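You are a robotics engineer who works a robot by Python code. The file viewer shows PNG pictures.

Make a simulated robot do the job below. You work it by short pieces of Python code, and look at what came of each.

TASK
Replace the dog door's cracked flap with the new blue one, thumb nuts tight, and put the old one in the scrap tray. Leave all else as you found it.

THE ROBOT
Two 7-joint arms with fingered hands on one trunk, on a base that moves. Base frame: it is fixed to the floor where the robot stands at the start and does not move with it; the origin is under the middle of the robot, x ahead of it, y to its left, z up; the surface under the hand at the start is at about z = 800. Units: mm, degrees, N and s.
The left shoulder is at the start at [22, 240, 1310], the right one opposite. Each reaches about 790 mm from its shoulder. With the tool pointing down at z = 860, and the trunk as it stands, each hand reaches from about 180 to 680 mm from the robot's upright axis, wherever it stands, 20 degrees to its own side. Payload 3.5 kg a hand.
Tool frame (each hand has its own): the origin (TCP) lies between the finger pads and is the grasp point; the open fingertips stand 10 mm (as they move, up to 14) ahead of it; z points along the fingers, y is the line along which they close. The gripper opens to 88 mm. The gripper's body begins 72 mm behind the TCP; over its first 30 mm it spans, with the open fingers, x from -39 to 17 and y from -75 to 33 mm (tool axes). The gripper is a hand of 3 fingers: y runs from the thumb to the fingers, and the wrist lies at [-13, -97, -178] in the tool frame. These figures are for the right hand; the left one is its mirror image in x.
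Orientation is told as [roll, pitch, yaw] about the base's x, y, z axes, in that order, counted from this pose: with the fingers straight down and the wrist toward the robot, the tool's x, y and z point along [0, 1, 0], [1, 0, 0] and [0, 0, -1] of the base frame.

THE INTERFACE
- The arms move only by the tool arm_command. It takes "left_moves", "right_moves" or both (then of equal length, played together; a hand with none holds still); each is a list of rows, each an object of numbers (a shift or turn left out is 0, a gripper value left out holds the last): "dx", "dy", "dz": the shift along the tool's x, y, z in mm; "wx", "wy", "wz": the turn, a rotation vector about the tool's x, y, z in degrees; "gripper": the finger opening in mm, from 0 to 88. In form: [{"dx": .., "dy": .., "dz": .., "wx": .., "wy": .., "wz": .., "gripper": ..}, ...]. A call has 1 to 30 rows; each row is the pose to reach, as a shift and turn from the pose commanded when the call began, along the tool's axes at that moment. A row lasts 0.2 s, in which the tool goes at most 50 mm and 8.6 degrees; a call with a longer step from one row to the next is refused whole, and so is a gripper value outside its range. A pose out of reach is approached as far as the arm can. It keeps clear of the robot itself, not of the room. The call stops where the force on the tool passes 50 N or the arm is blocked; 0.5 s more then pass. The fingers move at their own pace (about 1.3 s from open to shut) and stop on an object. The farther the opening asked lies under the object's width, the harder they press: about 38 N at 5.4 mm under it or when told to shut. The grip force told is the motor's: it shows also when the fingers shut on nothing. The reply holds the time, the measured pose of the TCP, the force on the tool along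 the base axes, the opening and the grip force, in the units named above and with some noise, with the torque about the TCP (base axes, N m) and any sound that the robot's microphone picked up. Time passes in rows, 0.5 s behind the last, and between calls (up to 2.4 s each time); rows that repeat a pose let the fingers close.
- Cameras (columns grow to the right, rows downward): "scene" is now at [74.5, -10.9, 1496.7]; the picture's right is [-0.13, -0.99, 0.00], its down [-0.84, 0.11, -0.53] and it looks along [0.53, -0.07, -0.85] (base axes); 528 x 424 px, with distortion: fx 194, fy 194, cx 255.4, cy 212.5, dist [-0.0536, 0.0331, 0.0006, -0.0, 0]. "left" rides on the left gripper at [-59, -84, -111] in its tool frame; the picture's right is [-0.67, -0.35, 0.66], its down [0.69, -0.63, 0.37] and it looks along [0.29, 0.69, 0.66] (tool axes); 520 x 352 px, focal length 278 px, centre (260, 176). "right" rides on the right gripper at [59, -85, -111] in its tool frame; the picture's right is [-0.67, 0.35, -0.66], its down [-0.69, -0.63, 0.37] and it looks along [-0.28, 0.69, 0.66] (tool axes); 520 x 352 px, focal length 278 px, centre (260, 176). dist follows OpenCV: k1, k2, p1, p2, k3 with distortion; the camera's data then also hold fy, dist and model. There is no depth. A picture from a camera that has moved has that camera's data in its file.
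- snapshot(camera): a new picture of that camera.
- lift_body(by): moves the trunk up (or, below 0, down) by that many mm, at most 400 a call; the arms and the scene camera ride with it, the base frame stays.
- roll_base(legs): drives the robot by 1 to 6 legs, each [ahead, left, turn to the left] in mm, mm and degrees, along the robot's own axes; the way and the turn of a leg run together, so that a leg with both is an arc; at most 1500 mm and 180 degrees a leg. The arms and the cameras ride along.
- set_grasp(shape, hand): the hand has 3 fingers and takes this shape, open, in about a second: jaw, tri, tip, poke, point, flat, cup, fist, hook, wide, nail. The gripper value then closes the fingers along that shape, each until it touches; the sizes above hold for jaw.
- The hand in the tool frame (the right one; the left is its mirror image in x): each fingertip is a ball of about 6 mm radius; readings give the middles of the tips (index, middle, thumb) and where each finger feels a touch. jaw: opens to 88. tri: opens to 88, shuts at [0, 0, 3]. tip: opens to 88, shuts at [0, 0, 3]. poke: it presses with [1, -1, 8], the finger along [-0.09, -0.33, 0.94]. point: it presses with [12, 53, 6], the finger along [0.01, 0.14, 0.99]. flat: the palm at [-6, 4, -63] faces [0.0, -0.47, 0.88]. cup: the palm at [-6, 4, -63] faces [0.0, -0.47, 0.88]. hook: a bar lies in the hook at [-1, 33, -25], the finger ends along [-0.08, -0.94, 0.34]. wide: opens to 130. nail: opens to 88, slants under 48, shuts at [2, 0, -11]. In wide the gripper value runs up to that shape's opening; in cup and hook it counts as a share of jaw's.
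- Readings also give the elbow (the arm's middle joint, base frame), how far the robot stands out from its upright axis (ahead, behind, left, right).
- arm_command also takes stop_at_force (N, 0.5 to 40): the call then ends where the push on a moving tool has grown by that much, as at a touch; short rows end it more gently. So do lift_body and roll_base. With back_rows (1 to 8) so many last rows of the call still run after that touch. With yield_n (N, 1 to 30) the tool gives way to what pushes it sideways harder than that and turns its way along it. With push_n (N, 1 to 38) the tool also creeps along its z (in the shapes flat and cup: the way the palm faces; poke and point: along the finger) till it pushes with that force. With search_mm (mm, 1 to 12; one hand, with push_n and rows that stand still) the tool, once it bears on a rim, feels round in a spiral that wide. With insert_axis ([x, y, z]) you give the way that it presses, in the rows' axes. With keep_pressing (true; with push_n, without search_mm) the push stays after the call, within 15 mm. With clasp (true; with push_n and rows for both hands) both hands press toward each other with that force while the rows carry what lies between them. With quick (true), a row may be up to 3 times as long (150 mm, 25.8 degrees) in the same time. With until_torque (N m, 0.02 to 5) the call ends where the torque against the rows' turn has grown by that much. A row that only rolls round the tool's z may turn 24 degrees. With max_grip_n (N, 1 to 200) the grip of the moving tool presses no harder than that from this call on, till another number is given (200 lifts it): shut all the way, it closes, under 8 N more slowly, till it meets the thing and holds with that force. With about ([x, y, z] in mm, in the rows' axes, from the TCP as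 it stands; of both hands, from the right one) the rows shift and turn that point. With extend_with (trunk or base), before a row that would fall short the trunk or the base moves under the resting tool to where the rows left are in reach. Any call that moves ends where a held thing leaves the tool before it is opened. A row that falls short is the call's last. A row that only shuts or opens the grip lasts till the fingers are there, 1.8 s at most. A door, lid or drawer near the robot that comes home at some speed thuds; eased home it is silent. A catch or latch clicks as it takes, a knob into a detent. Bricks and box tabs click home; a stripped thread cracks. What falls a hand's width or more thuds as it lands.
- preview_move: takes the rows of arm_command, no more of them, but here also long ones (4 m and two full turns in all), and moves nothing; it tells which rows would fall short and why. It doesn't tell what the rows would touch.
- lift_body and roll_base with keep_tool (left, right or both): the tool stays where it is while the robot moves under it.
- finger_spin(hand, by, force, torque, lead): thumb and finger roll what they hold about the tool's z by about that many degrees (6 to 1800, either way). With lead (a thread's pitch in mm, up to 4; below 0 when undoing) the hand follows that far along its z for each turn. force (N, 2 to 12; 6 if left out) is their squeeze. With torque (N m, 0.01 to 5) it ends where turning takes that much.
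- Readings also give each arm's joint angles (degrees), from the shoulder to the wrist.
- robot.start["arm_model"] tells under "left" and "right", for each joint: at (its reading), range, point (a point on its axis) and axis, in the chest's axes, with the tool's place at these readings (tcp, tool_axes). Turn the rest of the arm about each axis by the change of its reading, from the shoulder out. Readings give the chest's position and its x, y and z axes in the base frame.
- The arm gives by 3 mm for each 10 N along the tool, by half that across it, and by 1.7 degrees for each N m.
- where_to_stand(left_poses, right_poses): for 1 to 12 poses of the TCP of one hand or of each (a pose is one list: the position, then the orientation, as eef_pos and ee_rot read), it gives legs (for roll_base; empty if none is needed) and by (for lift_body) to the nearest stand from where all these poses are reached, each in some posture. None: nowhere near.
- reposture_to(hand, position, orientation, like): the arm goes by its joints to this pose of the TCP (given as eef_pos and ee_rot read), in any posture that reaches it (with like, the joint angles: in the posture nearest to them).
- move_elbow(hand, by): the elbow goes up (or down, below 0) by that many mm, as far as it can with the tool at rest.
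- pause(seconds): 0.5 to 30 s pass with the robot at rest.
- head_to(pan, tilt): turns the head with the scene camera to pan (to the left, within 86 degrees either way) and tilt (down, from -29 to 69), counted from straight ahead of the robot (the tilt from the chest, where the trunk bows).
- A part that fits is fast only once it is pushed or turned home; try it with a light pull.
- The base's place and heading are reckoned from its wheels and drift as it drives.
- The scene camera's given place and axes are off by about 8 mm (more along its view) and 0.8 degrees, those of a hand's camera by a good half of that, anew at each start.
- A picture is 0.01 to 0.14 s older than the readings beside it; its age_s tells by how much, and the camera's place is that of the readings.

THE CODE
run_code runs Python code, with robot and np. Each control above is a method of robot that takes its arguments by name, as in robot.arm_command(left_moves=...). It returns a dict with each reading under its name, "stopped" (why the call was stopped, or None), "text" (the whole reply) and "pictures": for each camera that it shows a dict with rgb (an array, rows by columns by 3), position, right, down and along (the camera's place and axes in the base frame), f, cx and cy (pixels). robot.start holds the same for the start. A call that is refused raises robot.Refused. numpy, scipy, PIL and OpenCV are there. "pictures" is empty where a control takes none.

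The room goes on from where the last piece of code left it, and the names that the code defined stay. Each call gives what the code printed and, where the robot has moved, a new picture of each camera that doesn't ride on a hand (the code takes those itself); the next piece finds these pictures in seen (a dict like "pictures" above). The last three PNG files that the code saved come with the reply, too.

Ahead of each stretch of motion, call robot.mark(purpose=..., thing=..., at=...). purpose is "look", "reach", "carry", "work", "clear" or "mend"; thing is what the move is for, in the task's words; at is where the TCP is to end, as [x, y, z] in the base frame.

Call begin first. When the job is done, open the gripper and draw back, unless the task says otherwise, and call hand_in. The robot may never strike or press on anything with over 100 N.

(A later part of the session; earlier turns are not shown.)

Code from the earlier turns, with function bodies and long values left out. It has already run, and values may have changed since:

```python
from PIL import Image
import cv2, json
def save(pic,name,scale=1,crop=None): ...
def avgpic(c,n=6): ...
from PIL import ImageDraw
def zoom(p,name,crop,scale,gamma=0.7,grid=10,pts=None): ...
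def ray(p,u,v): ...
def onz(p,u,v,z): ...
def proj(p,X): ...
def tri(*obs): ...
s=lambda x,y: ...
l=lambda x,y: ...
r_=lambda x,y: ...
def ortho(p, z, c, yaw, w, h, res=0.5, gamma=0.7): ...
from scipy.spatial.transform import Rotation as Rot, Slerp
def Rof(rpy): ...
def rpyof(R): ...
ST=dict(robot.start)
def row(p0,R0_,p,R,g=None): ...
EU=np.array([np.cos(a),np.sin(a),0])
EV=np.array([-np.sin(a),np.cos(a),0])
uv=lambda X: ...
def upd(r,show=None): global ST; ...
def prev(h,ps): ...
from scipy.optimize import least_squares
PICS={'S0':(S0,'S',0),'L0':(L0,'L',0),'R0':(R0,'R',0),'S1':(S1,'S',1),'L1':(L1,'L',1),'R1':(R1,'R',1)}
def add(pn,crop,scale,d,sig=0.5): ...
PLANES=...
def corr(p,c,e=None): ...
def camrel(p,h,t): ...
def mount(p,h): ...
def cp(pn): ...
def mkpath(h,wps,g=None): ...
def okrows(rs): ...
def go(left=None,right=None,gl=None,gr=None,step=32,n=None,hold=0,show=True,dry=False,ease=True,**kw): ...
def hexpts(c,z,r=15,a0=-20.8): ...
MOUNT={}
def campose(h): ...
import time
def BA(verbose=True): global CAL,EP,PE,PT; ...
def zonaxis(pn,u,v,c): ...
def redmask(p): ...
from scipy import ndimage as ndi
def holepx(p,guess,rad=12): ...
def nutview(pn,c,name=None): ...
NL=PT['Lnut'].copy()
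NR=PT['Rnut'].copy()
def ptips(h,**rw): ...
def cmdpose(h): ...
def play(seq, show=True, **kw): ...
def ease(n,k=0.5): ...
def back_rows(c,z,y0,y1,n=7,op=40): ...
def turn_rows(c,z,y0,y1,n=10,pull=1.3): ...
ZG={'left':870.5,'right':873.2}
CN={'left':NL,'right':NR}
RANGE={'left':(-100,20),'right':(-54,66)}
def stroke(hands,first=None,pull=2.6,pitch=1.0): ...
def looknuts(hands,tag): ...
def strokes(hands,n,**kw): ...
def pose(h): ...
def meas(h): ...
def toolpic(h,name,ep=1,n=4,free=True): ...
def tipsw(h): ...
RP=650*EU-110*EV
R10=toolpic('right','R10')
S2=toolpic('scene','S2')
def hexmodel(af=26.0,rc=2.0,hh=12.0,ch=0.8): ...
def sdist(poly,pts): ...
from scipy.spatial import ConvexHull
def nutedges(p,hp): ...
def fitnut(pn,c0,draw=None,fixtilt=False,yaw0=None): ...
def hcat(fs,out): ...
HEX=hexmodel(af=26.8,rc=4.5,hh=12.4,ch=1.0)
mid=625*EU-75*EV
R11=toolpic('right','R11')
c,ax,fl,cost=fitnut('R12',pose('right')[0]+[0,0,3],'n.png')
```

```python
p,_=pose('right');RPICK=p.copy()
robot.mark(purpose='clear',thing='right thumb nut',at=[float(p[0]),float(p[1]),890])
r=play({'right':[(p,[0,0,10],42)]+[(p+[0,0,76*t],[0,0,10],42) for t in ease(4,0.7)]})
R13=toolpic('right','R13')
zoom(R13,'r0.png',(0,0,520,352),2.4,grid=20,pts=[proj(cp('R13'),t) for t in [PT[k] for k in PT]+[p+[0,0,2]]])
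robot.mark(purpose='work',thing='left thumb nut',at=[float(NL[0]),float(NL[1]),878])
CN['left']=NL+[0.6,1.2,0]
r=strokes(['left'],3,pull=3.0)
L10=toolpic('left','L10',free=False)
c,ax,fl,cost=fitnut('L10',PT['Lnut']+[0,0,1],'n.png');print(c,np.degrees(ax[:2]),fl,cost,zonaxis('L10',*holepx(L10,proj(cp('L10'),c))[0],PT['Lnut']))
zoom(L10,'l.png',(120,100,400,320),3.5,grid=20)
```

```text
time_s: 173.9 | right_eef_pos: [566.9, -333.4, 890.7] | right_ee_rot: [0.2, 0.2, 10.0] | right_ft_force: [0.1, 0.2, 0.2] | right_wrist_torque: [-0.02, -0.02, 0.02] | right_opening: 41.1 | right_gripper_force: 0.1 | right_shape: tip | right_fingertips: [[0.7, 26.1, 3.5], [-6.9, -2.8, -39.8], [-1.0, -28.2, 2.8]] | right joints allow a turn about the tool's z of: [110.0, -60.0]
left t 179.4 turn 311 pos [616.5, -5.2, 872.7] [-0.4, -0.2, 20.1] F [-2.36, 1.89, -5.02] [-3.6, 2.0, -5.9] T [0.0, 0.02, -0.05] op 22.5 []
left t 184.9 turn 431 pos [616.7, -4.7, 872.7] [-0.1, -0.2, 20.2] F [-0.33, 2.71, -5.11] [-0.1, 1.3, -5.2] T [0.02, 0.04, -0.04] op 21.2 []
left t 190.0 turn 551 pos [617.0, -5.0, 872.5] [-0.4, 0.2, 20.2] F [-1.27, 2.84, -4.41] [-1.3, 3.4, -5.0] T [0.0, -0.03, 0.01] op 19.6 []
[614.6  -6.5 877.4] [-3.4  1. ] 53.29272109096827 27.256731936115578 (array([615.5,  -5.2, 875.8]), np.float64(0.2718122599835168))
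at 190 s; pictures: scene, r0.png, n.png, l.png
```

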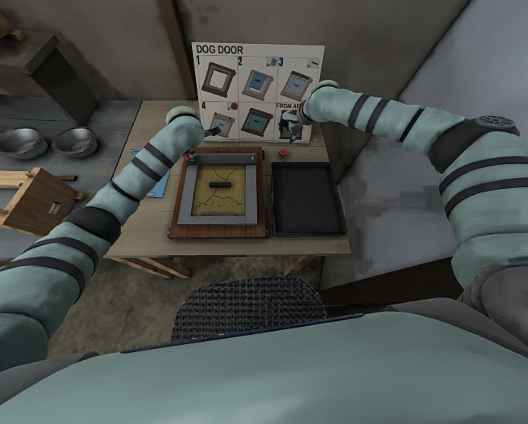

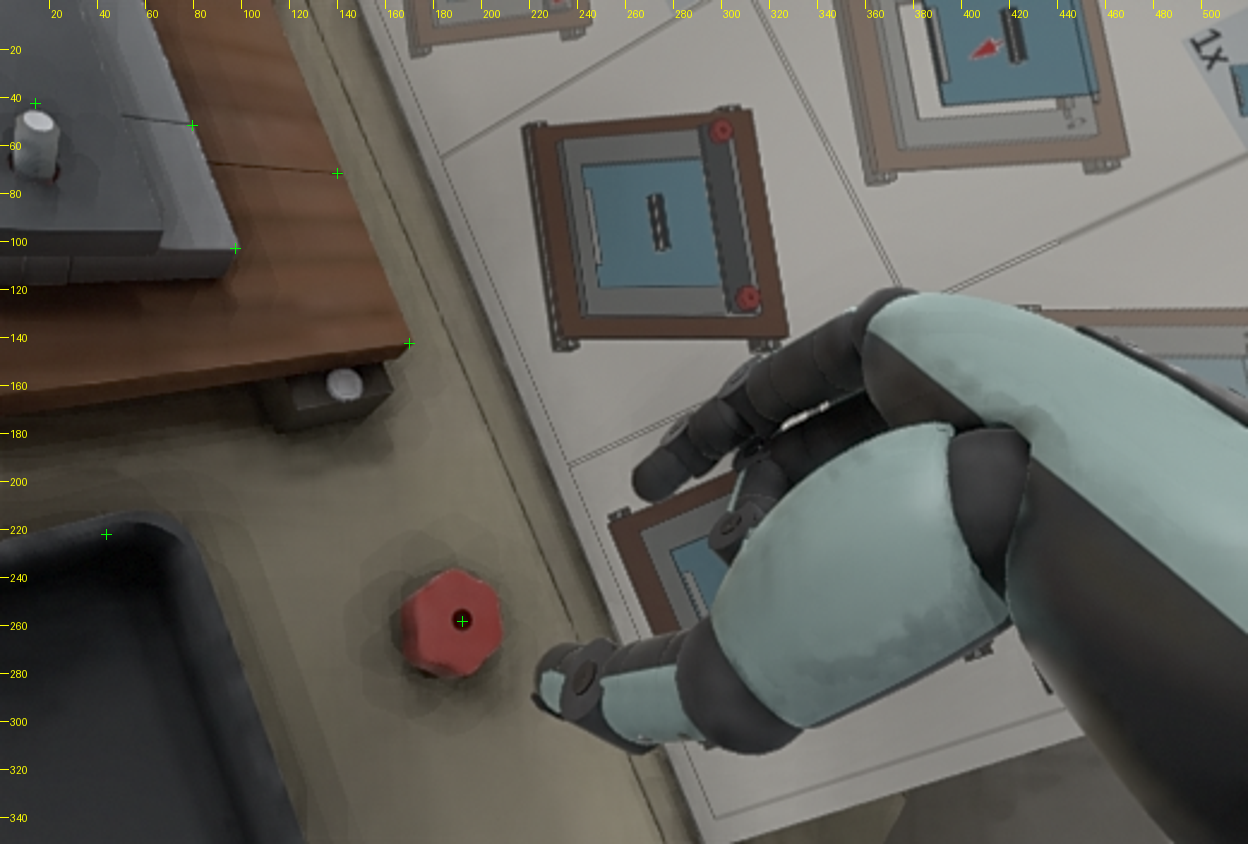

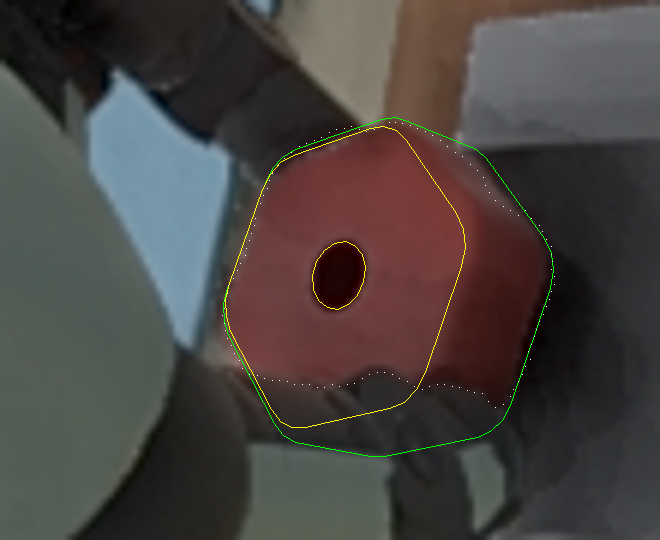

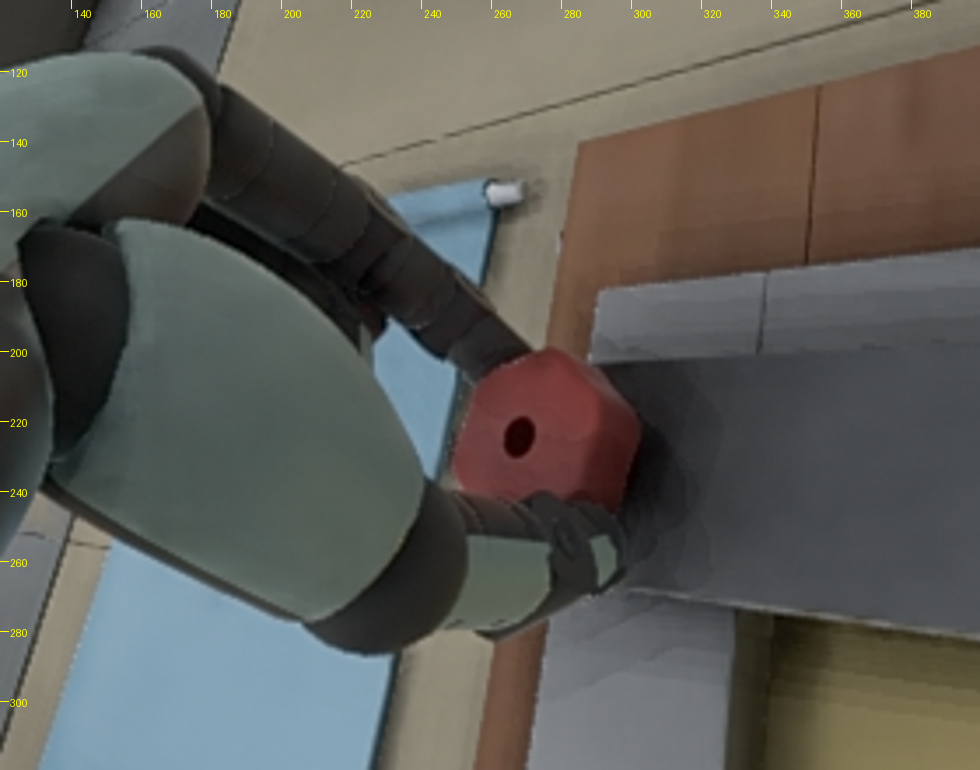

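```python
def flatnow(h,z,draw='n.png'):
    pn=h[0].upper()+'x';toolpic(h,pn,n=3,free=False);c0=np.array([CN[h][0],CN[h][1],z])
    c,ax,fl,cost=fitnut(pn,c0,draw);X,e=zonaxis(pn,*holepx(PICS[pn][0],proj(cp(pn),c))[0],PT[h[0].upper()+'nut'])
    print('   flat',round(fl,1),'top',X,'tilt',np.degrees(ax[:2]),'cost',round(cost));return fl
fl=53.3;ZG['left']=872.3
for i in range(5):
    y0=(fl+112)%60-112
    if y0<-105: y0=-105
    RANGE['left']=(y0,y0+120)
    r=stroke(['left'],pull=3.0)
    fl=flatnow('left',ZG['left']+3)
    if r['stopped'] or r['left_mean force'][2]>-1.5: print('check');break
zoom(PICS['Lx'][0],'l.png',(120,100,400,320),3.5,grid=20)
```

```text
left t 195.5 turn 671 pos [619.0, -4.8, 872.3] [-0.1, -0.4, 53.1] F [0.57, 4.44, -2.17] [-0.5, 3.6, -1.7] T [0.01, -0.02, -0.03] op 19.7 []
   flat 59.0 top [616.4  -5.4 876.4] tilt [-5.9 -0.9] cost 27
left t 201.1 turn 791 pos [616.9, -3.2, 873.1] [-0.1, -0.1, 59.2] F [-3.39, 4.23, -3.02] [-3.9, 3.8, -3.2] T [0.04, -0.04, -0.02] op 20.6 []
   flat 59.5 top [617.   -5.3 876.4] tilt [-4.  -1.7] cost 36
left t 206.8 turn 911 pos [616.3, -4.8, 873.7] [0.0, -0.1, 59.7] F [-1.66, 1.73, -3.47] [-2.5, 0.9, -3.6] T [0.04, 0.02, -0.03] op 22.2 []
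   flat 45.7 top [615.7  -5.4 876.8] tilt [-6.  -0.8] cost 33
left t 212.3 turn 1031 pos [617.0, -4.4, 875.3] [0.2, 0.0, 45.8] F [-0.33, 3.03, -1.77] [-0.2, 2.6, -0.8] T [0.0, 0.0, -0.04] op 21.8 []
   flat 35.7 top [616.3  -5.5 877.4] tilt [-3.5  0.2] cost 34
left t 218.0 turn 1151 pos [616.8, -2.7, 873.6] [-0.1, -0.2, 35.8] F [-0.38, 3.57, -2.22] [-0.3, 4.4, -1.6] T [0.0, 0.0, -0.06] op 19.6 []
   flat 32.4 top [615.6  -5.4 877.5] tilt [-2.  -2.1] cost 34
at 218 s; pictures: scene, n.png, l.png
```

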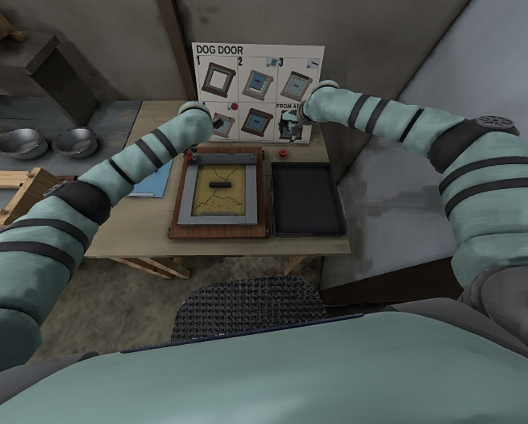

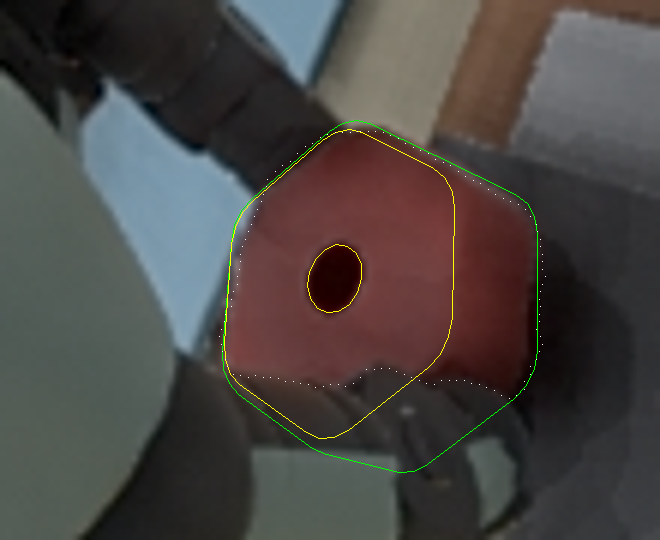

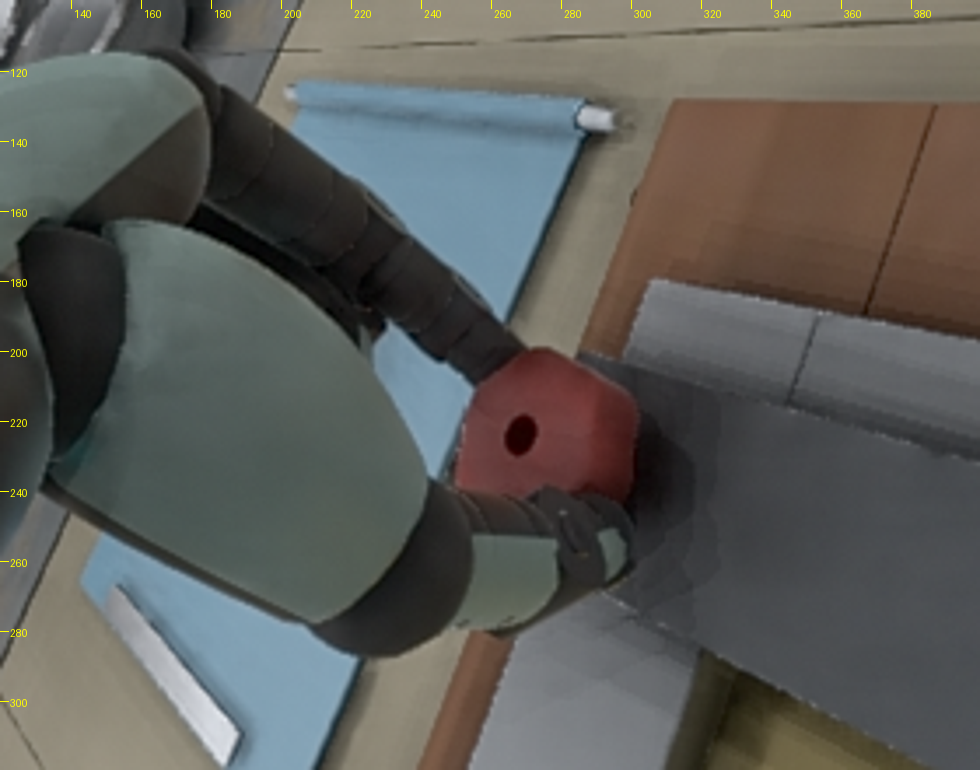

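```python
print(cmdpose('left')[0],ZG)
CN['left']=NL+[0.4,1.8,0]
for i in range(3):
    y0=(fl+112)%60-112
    if y0<-105: y0=-105
    RANGE['left']=(y0,y0+120)
    r=stroke(['left'],pull=4.0)
    fl=flatnow('left',ZG['left']+3)
    if r['stopped'] or r['left_mean force'][2]>-1.8: print('check');break
zoom(PICS['Lx'][0],'l.png',(120,100,400,320),3.5,grid=20)
```

```text
[616.8  -4.9 876.2] {'left': np.float64(873.9666666666668), 'right': 873.8666666666668}
left t 223.4 turn 1271 pos [615.3, -4.1, 875.2] [0.3, 0.0, 32.4] F [1.92, -0.34, -4.63] [2.8, -1.0, -4.8] T [0.01, -0.02, -0.03] op 20.3 []
   flat 21.3 top [615.9  -5.5 879.9] tilt [-4.   0.5] cost 33
left t 228.9 turn 1391 pos [617.7, -4.6, 876.4] [-0.2, -0.1, 21.1] F [-2.17, 1.23, -5.7] [-1.9, 1.1, -4.7] T [0.0, 0.05, -0.01] op 22.7 []
   flat 9.6 top [615.3  -5.1 878.5] tilt [-2.7  0.3] cost 31
left t 234.4 turn 1511 pos [616.3, -3.2, 877.4] [0.0, 0.0, 15.2] F [2.36, 0.26, -3.96] [1.6, 0.1, -4.8] T [0.02, -0.02, -0.02] op 22.5 []
   flat 0.1 top [615.6  -5.3 879.1] tilt [-4.7  0.2] cost 29
at 234 s; pictures: scene, n.png, l.png
```

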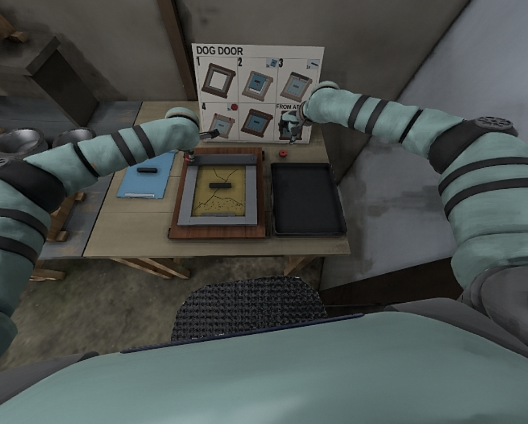

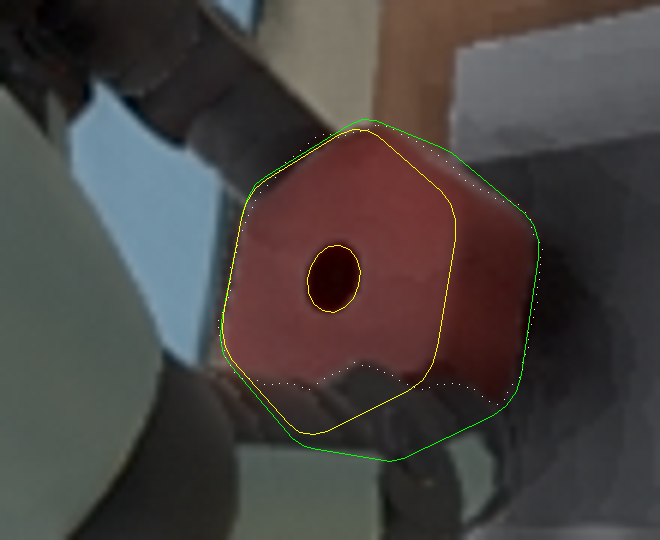

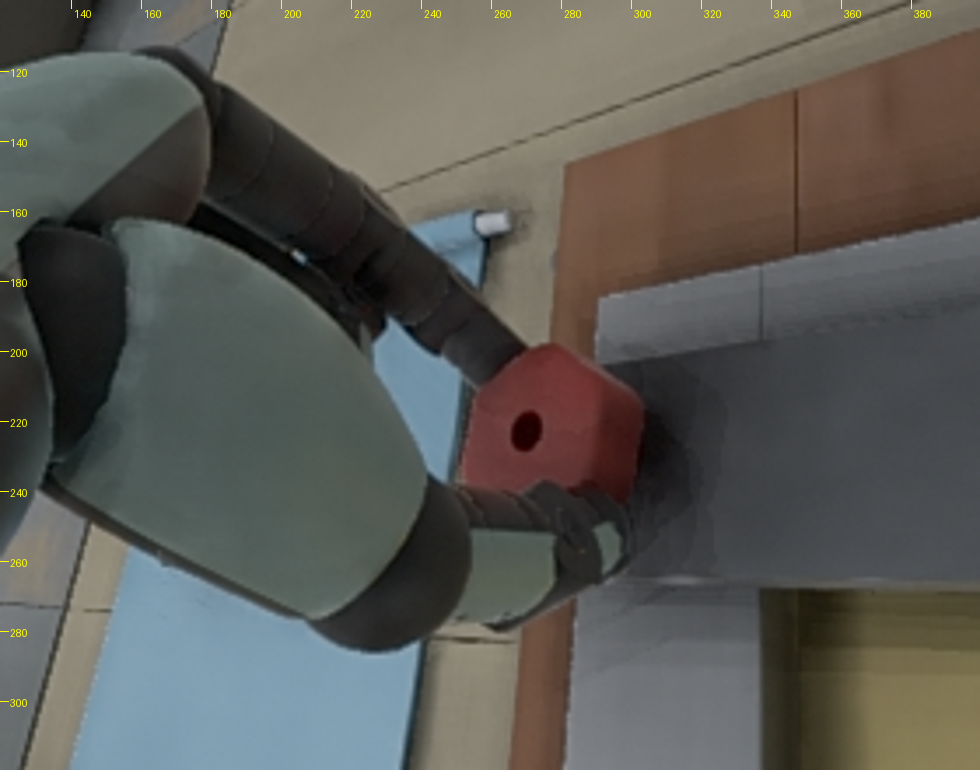

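```python
print(ST['left_elbow'],uv(np.array(ST['left_elbow'])),ST['left_joint angles'])
ZG['left']=875.8
for i in range(3):
    y0=(fl+112)%60-112
    if y0<-105: y0=-105
    RANGE['left']=(y0,y0+120)
    r=stroke(['left'],pull=3.8,pitch=1.25)
    fl=flatnow('left',ZG['left']+3);print('   elbow',uv(np.array(ST['left_elbow'])))
    if r['stopped'] or r['left_mean force'][2]>-1.8: print('check');break
zoom(PICS['Lx'][0],'l.png',(120,100,400,320),3.5,grid=20)
```

```text
[408.8, 246.3, 1099.7] [ 294.7  375.4 1099.7] [71.9, 38.0, -70.4, 83.7, 68.4, -100.1, 124.2]
left t 240.6 turn 1631 pos [617.1, -3.4, 879.7] [0.2, 0.0, 60.1] F [-0.09, 0.13, -0.22] [0.6, -0.9, 0.4] T [0.02, -0.01, -0.01] op 21.2 []
   flat 6.7 top [615.2  -5.4 883.3] tilt [-9.2 -0.5] cost 27
   elbow [ 322.1  297.  1112.5]
check
at 241 s; pictures: scene, n.png, l.png
```

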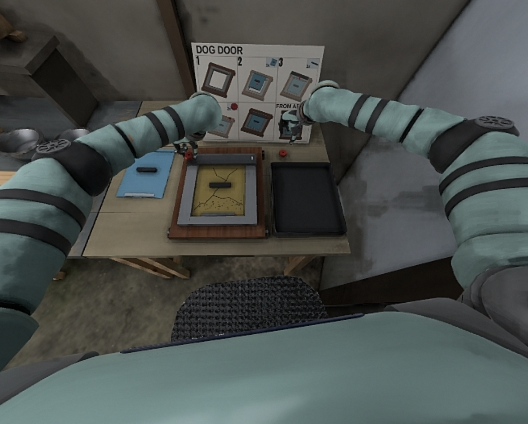

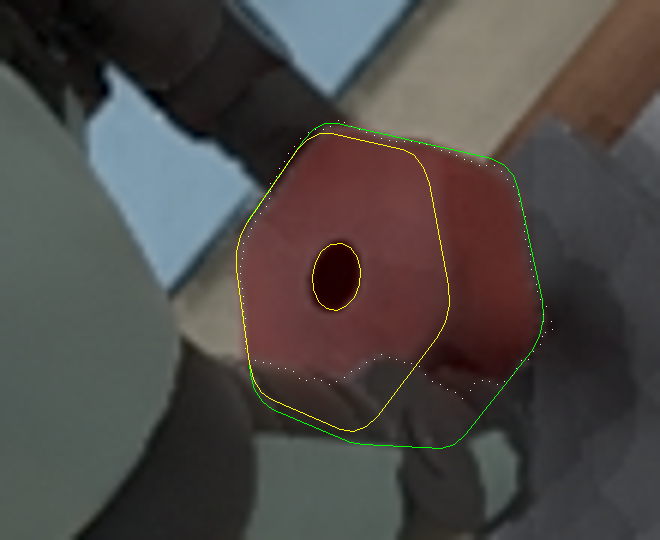

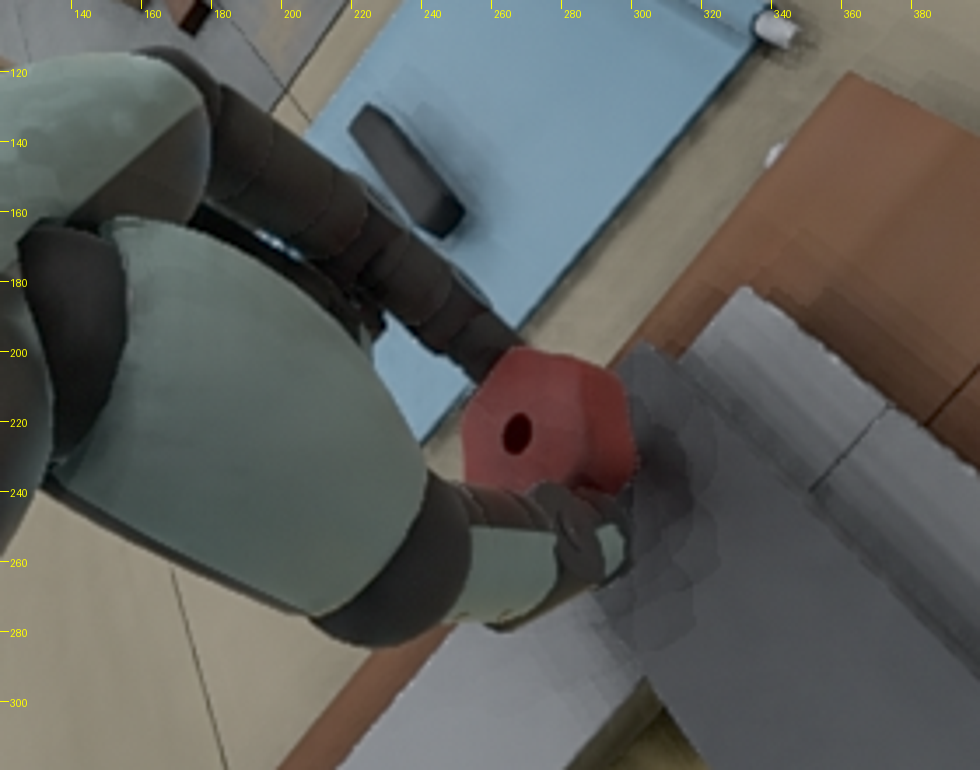

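```python
LP=400*EU+335*EV
robot.mark(purpose='carry',thing='left thumb nut',at=[float(LP[0]),float(LP[1]),814])
p,R_=pose('left')
r=go(left=[[p[0],p[1],906,60]],n=4,stop_at_force=5)
L11=toolpic('left','L11')
zoom(L11,'l.png',(0,0,520,352),2.4,grid=20,pts=[proj(cp('L11'),t) for t in [PT[k] for k in PT]])
c,ax,fl,cost=fitnut('L11',pose('left')[0]+[0,0,3],'n.png');print(c,np.degrees(ax[:2]),fl,cost)
if not r['stopped']:
    mid=470*EU+310*EV
    r=go(left=[[mid[0],mid[1],895,5],[LP[0],LP[1],828,-30]],step=34)
    print(uv(np.array(ST['left_elbow'])))
    L12=toolpic('left','L12')
    zoom(L12,'l2.png',(0,0,520,352),2.4,grid=20,pts=[proj(cp('L12'),t) for t in [PT[k] for k in PT]])
    c,ax,fl,cost=fitnut('L12',pose('left')[0]+[0,0,3],'n.png');print(c,np.degrees(ax[:2]),fl,cost)
```

```text
time_s: 242.0 | left_eef_pos: [616.1, -3.8, 905.0] | left_ee_rot: [0.1, 0.0, 60.1] | left_ft_force: [0.8, 0.7, 0.5] | left_wrist_torque: [0.02, -0.03, 0.03] | left_opening: 22.0 | left_gripper_force: 6.2 | left_shape: tip | left_fingertips: [[0.7, 16.7, 3.2], [6.5, -1.9, -50.3], [0.3, -19.9, 3.4]] | left_touch: [[1.2, 13.8, 2.7], -, [-0.1, -14.2, 3.3]] | left joints allow a turn about the tool's z of: [180.0, 0.0]
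[615.4  -2.5 905.4] [-5.9 -3.2] 6.098125215547924 24.886069251011218
time_s: 246.2 | left_eef_pos: [491.9, 170.7, 827.6] | left_ee_rot: [-0.1, 0.1, -29.9] | left_ft_force: [-0.7, 0.2, -0.8] | left_wrist_torque: [0.0, -0.03, 0.03] | left_opening: 21.4 | left_gripper_force: 14.3 | left_shape: tip | left_fingertips: [[0.7, 16.7, 3.2], [6.5, -1.9, -50.3], [-0.1, -18.3, 1.0]] | left_touch: [[1.5, 14.4, 2.9], -, [-0.2, -14.0, 1.8]] | left joints allow a turn about the tool's z of: [20.0, -80.0]
[ 111.8  531.2 1138.3]
[495.1 171.1 827.6] [-3.   3.4] 38.539053343901784 24.537894720541487
at 246 s; pictures: scene, l.png, l2.png, n.png
```

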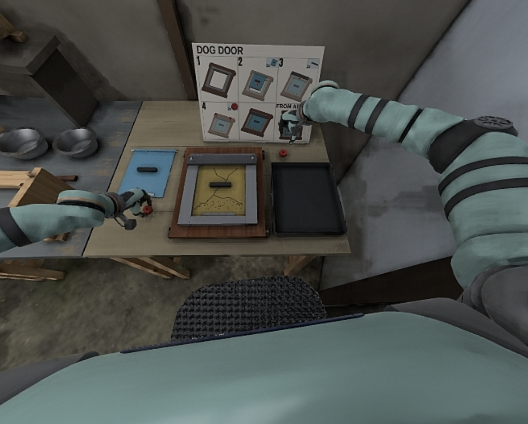

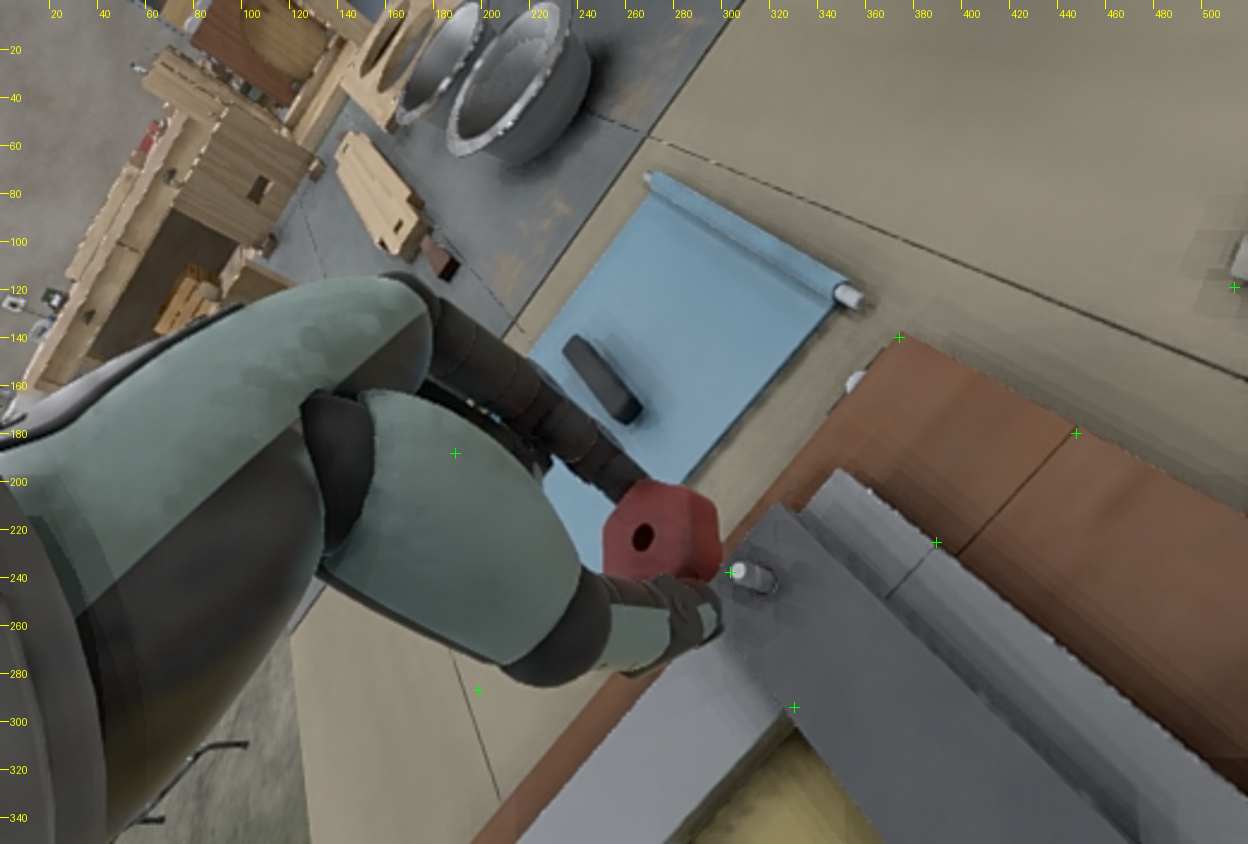

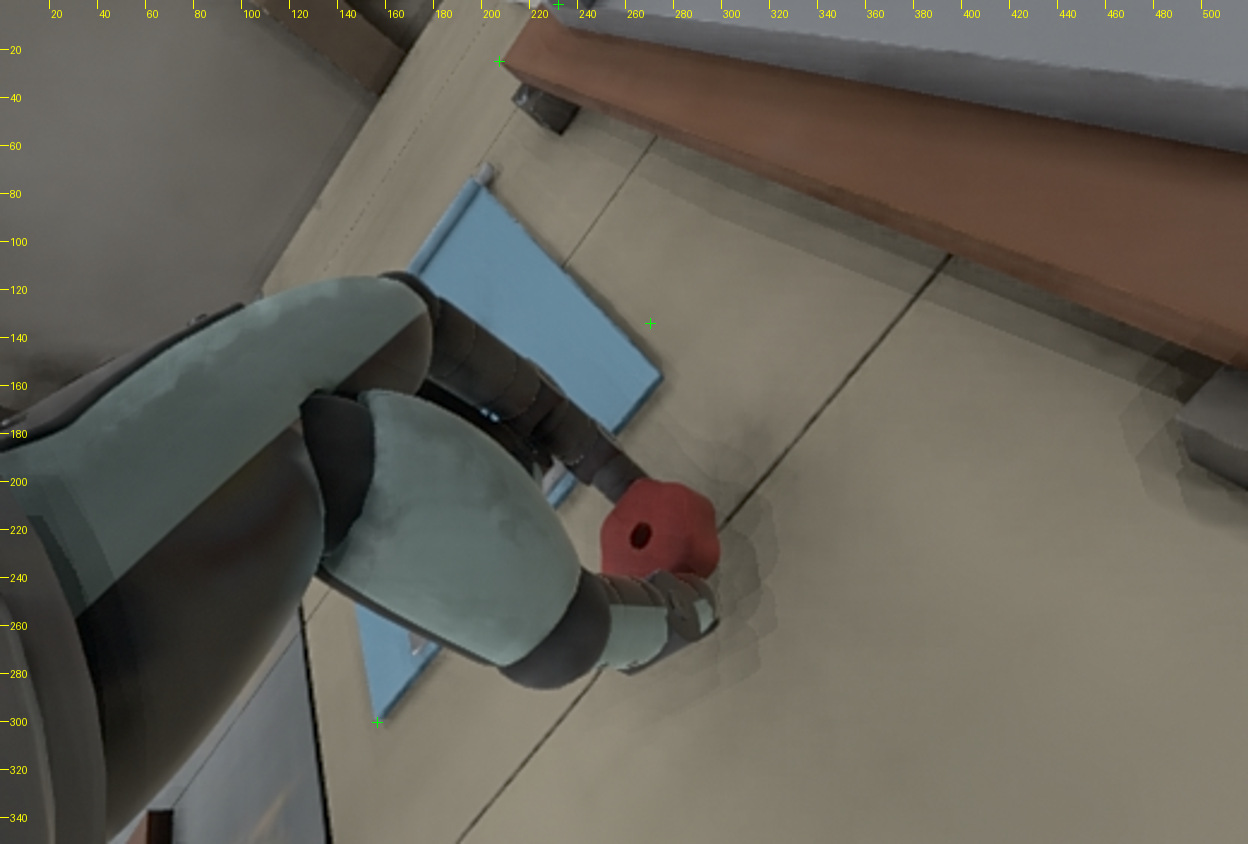

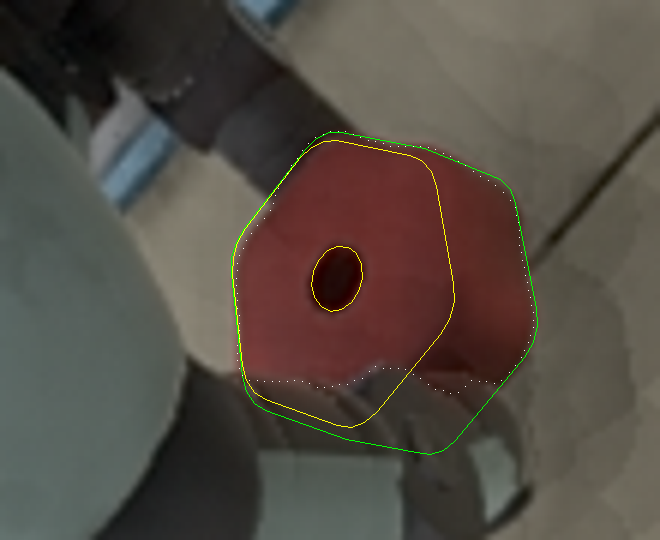

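```python
LP=384*EU+335*EV
rows=[([LP[0]+5*EU[0],LP[1]+5*EU[1],824],[0,0,-30],None),([LP[0],LP[1],821],[0,0,-30],None)]+[([LP[0],LP[1],z],[0,0,-30],None) for z in np.arange(818.5,808,-2.2)]
r=play({'left':rows},stop_at_force=3)
LPICK=pose('left')[0];print(LPICK)
L13=toolpic('left','L13',free=False)
c,ax,fl,cost=fitnut('L13',pose('left')[0]+[0,0,2],'n.png');print(c,np.degrees(ax[:2]),fl,cost)
```

```text
STOPPED: stopped in row 7 (left hand): the force on the tool changed by as much as was asked; the commanded pose now lies on the row's line, as far along as the tool got
time_s: 248.4 | left_eef_pos: [477.8, 176.9, 815.2] | left_ee_rot: [-0.2, 0.1, -29.9] | left_ft_force: [0.3, -0.2, 1.0] | left_wrist_torque: [-0.02, 0.02, 0.0] | left_opening: 21.6 | left_gripper_force: 14.4 | left_shape: tip | left_fingertips: [[0.7, 16.7, 3.2], [6.5, -1.9, -50.3], [-0.1, -18.3, 1.0]] | left_touch: [[0.6, 14.1, 2.7], -, [0.1, -14.2, 2.2]] | left joints allow a turn about the tool's z of: [20.0, -80.0] | stopped in row 7 (left hand): the force on the tool changed by as much as was asked; the commanded pose now lies on the row's line, as far along as the tool got
[478.1 176.7 814.1]
[478.1 176.4 815.8] [-1.2  3.5] 42.696127474315226 23.69492174349978
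at 248 s; pictures: scene, n.png
```

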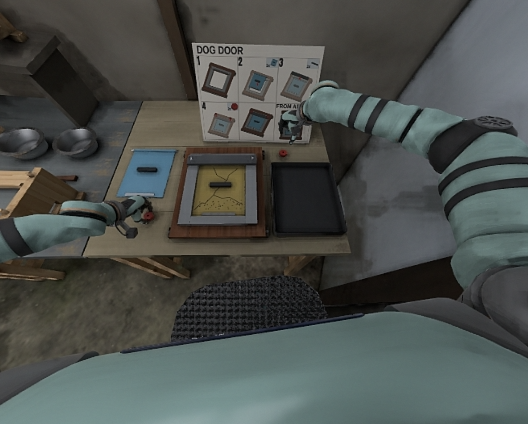

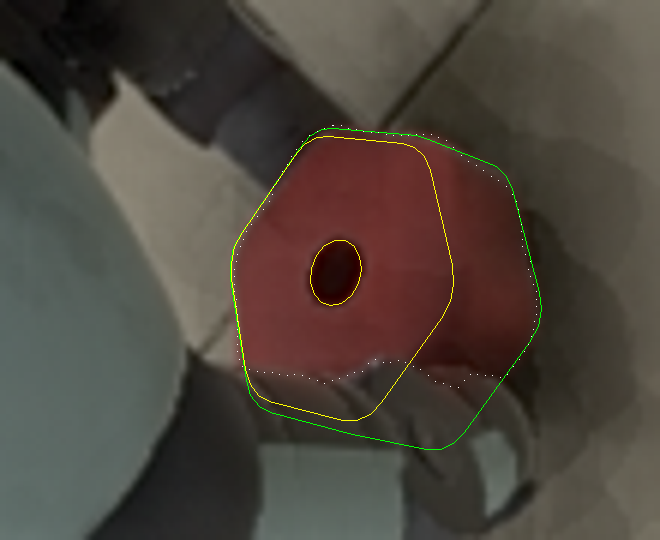

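```python
zoom(R13,'r.png',(0,0,180,140),7,grid=10)
zoom(L11,'l.png',(220,50,420,330),4.5,grid=20)
zoom(PICS['R6'][0],'r6.png',(110,0,350,280),4.5,grid=20)
```

```text
at 248 s; pictures: r.png, l.png, r6.png
```

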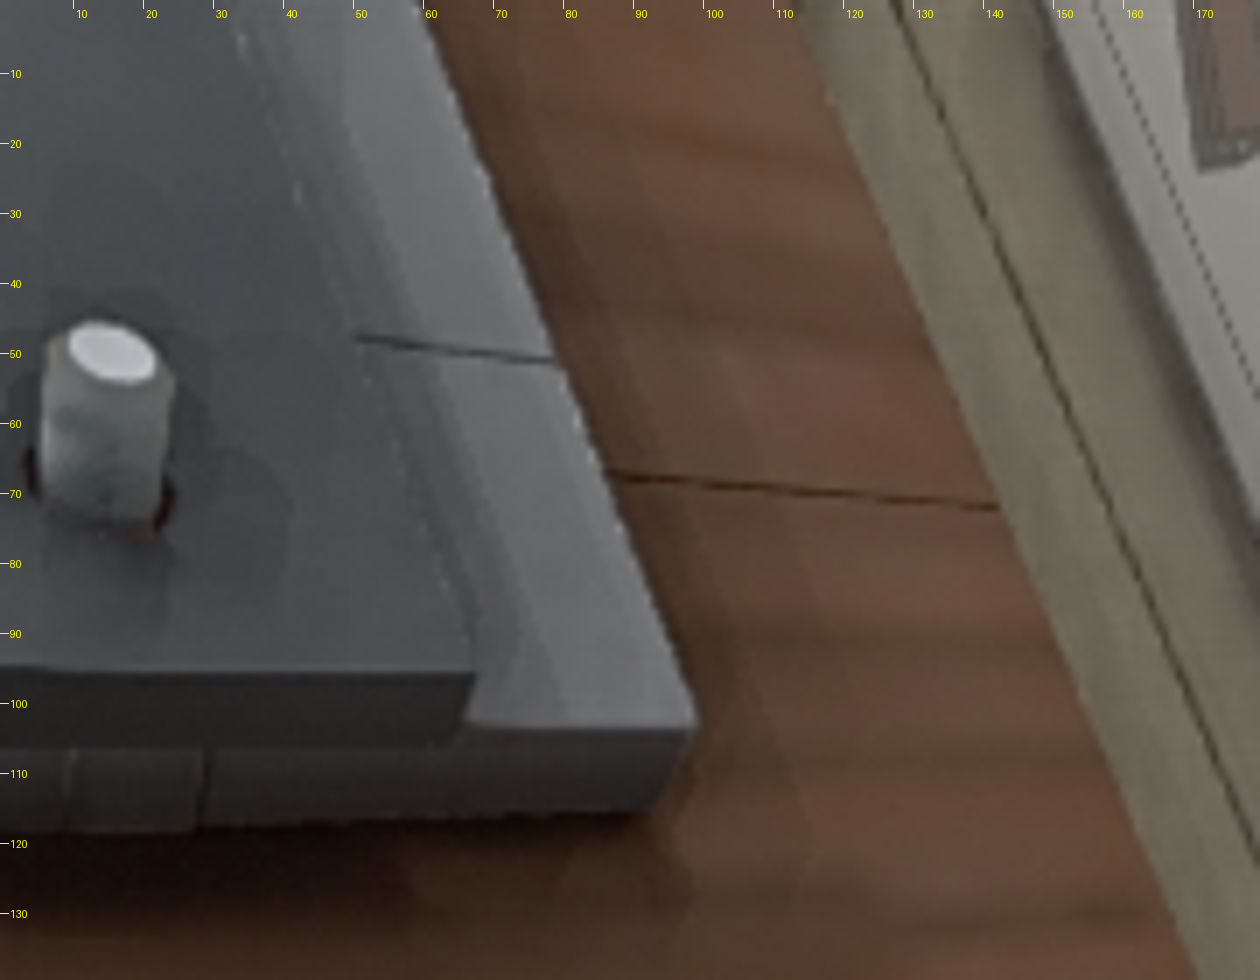

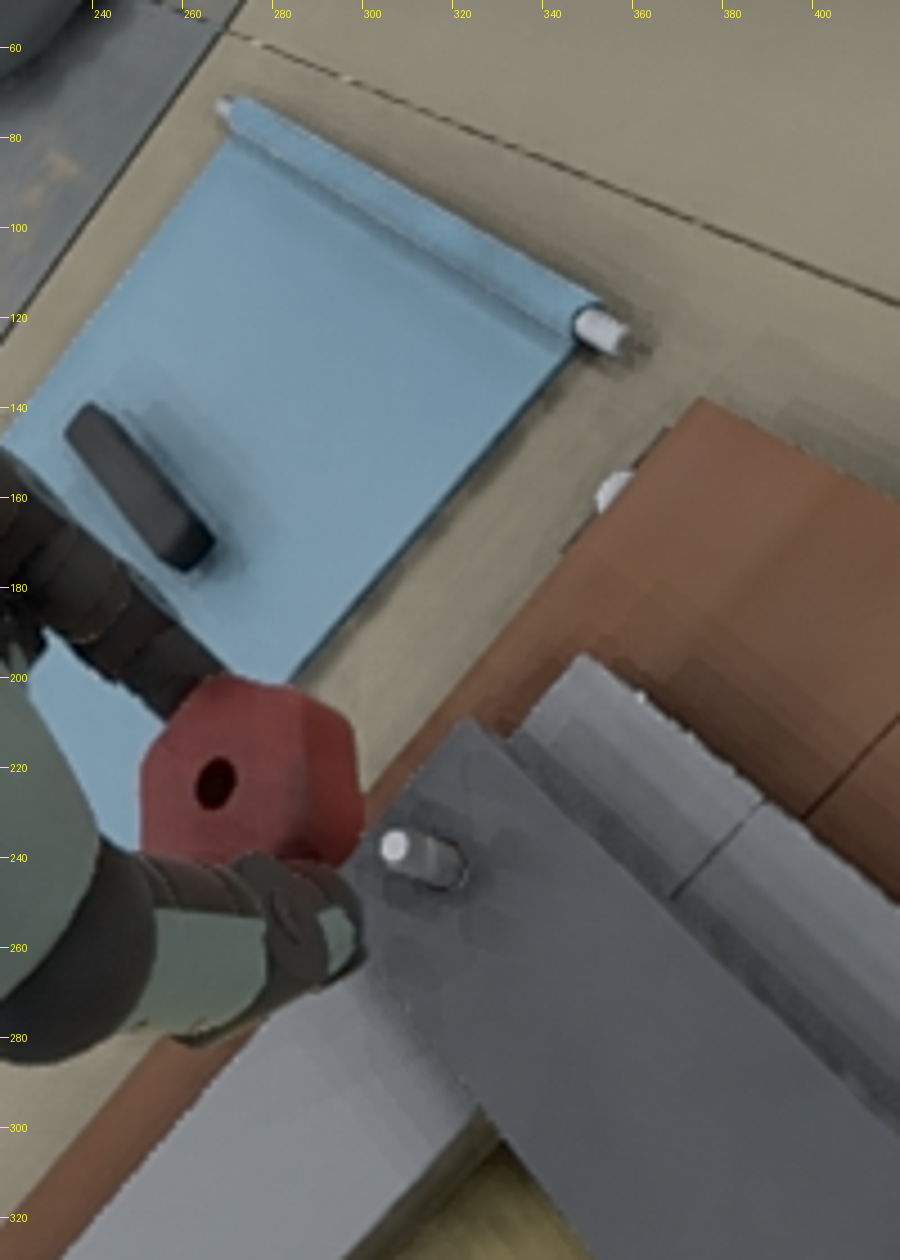

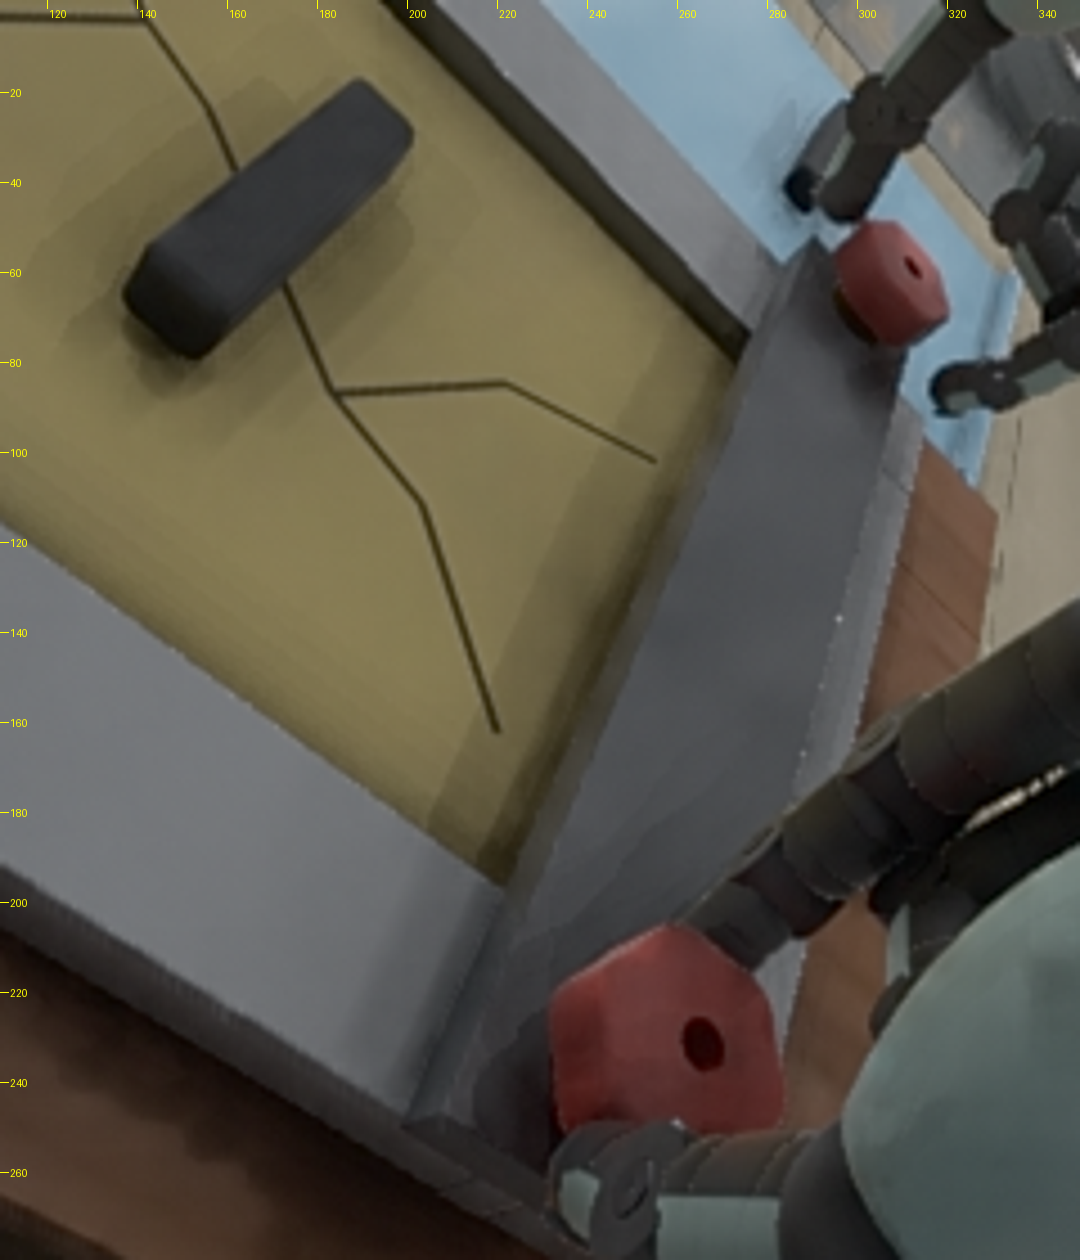

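```python
add('R13',(0,0),7,{'Rstud':(112,353),'barFRt':(476,673),'barFRb':(464,723),'frameFR':(698,727),'frameSeamR':(556,361),'woodSeamR':(1000,508)})
add('R13',(0,0),2.4,{'woodFR':(409,343),'RnutT':(461,620),'boltFR':(344,383)})
add('R11',(0,0),2.4,{'woodFR':(511,236),'frameFR':(315,73),'barFRt':(224,14),'boltFR':(431,281)})
add('L11',(220,50),4.5,{'Lstud':(394,846),'barFLt':(469,716),'frameFL':(584,653),'woodFL':(702,397),'frameSeamL':(765,799),'bluePinR':(624,340),'bluePinL':(221,105)})
add('L11',(0,0),2.4,{'woodSeamL':(1075,431)})
add('R6',(110,0),4.5,{'crack2':(148,21),'crackY':(334,393),'crackL2':(504,383),'crackL':(655,461),'crackR2':(422,502),'crackR':(497,732),'innerFR':(503,886),'barNRb':(403,1127),'barNRt':(440,1116),'barNLt':(816,236),'woodFL':(997,516),'Lnut':(912,266)})
add('R10',(120,100),4,{'Rstud':(413,584),'barNRb':(209,620),'barNRt':(236,614),'barFRt':(417,738),'frameFR':(468,792),'innerFR':(314,441),'crackR':(330,314),'crackR2':(286,127),'crackY':(222,39),'crackL2':(369,31),'crackL':(492,95),'woodFL':(805,142)})
add('R1',(70,50),10,{'barNRb':(322,622),'barNRt':(343,572),'barFRt':(721,521),'barFRb':(706,549)})
add('L2',(250,190),8,{'barNLb':(712,710),'frameFL':(265,438),'barNLt':(668,700)},1.0)
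add('L12',(0,0),2.4,{'woodFL':(501,63),'blueNR':(662,377),'blueNL':(377,721),'bluePinR':(489,166)})
add('L0',(230,0),4,{'bluePinR':(352,401),'bluePinL':(71,569)},0.8)
add('L2',(0,0),2.4,{'bluePinR':(584,706)},1.5)
PLANES+=[['barFRt','barFLt','barNRt','barNLt'],['Lstud','Rstud']];PLANES[1]+=['frameFL','barFRb','barNRb','barNLb']
t0=time.time();BA();print(time.time()-t0)
for k in sorted(PT):
    if not k.startswith(('crack','dot')) or k=='crackY': print(k,PT[k],uv(PT[k]))
```

```text
rms 1.4167239429160228 {'S': [-3.0, -1.27, -9.6, -0.12, 0.12, 0.02], 'L': [-0.13, 1.69, -1.99, -0.17, -0.47, -0.21], 'R': [-4.53, -2.45, 4.57, 0.04, -0.02, 0.31]} [-0.62, 0.07, 0.38]
bad [('L0', 'blueNR', [-0.6, 3.2]), ('L1', 'innerFR', [2.2, -1.3]), ('L2', 'frameSeamL', [1.4, -0.2]), ('R2', 'woodSeamR', [1.4, -0.0]), ('R13', 'boltFR', [-0.7, 1.1]), ('R11', 'barFRt', [-0.0, 1.5]), ('R6', 'barNLt', [-1.3, 1.7]), ('R10', 'Rstud', [-0.7, -10.6]), ('L0', 'bluePinL', [1.9, -3.3])]
16.010097980499268
Lnut [615.9  -5.1 873.4] [577.6 213.9 873.4]
Lstud [614.8  13.6 843.7] [569.9 231.1 843.7]
Rnut [ 543.2 -199.2  873.2] [578.6   6.7 873.2]
RnutT [ 564.3 -330.8  824.3] [ 645.  -108.9  824.3]
Rstud [ 557.3 -183.1  843.8] [586.   26.8 843.8]
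barFLt [638.3   4.7 851.7] [595.  231.1 851.7]
barFRb [ 557.9 -217.6  846. ] [598.8  -5.3 846. ]
barFRt [ 558.1 -216.9  851.9] [598.7  -4.5 851.9]
barNLb [604.9  14.  845.9] [560.6 227.9 845.9]
barNLt [605.4  14.7 852.5] [560.8 228.8 852.5]
barNRb [ 522.8 -205.4  846. ] [561.6  -6.4 846. ]
barNRt [ 524.3 -204.8  851.7] [562.9  -5.3 851.7]
blueNL [600.7 274.2 802.5] [464.2 469.7 802.5]
blueNR [531.3 128.7 808.7] [450.9 309.  808.7]
bluePinL [787.3 193.5 815.1] [667.3 460.5 815.1]
bluePinR [726.2  36.9 805.6] [665.8 292.4 805.6]
boltFR [ 583.2 -260.1  824.8] [637.6 -36.1 824.8]
crackY [502.8 -93.1 839.1] [503.1  91.5 839.1]
frameFL [654.   -5.8 845.8] [613.4 226.8 845.8]
frameFR [ 573.3 -223.2  845.3] [615.2  -5.1 845.3]
frameNL [400.7  87.8 845.9] [343.4 224.4 845.9]
frameNR [ 319.1 -129.   845.9] [344.1  -7.2 845.9]
frameSeamL [642.5 -38.7 846. ] [614.4 192.  846. ]
frameSeamR [ 585.2 -191.1  845.9] [615.   29.1 845.9]
innerFL [590.5 -20.8 846. ] [559.4 190.2 846. ]
innerFR [ 534.6 -171.5  846. ] [560.6  29.5 846. ]
innerNL [411.9  44.8 845.9] [369.1 188.1 845.9]
innerNR [ 355.7 -104.1  845.9] [369.5  29.  845.9]
magL1 [413.6  12.4 841.8] [382.2 158.5 841.8]
magL2 [405.5  15.6 839.5] [373.5 158.6 839.5]
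sheetL [740.7 -69.3 804.4] [717.1 198.2 804.4]
trayFL [ 511.4 -264.8  850. ] [572.1 -66.  850. ]
woodFL [704.    0.3 831.7] [658.  250.3 831.7]
woodFR [ 605.2 -260.9  831.8] [658.4 -29.  831.8]
woodNL [376.5 122.2 831.8] [308.6 247.9 831.8]
woodNR [ 276.8 -138.2  831.8] [307.8 -30.9 831.8]
woodSeamL [683.  -54.3 832. ] [657.7 191.8 832. ]
woodSeamR [ 626.  -206.7  831.7] [658.6  29.  831.7]
at 248 s; pictures: none, as the robot has not moved
```

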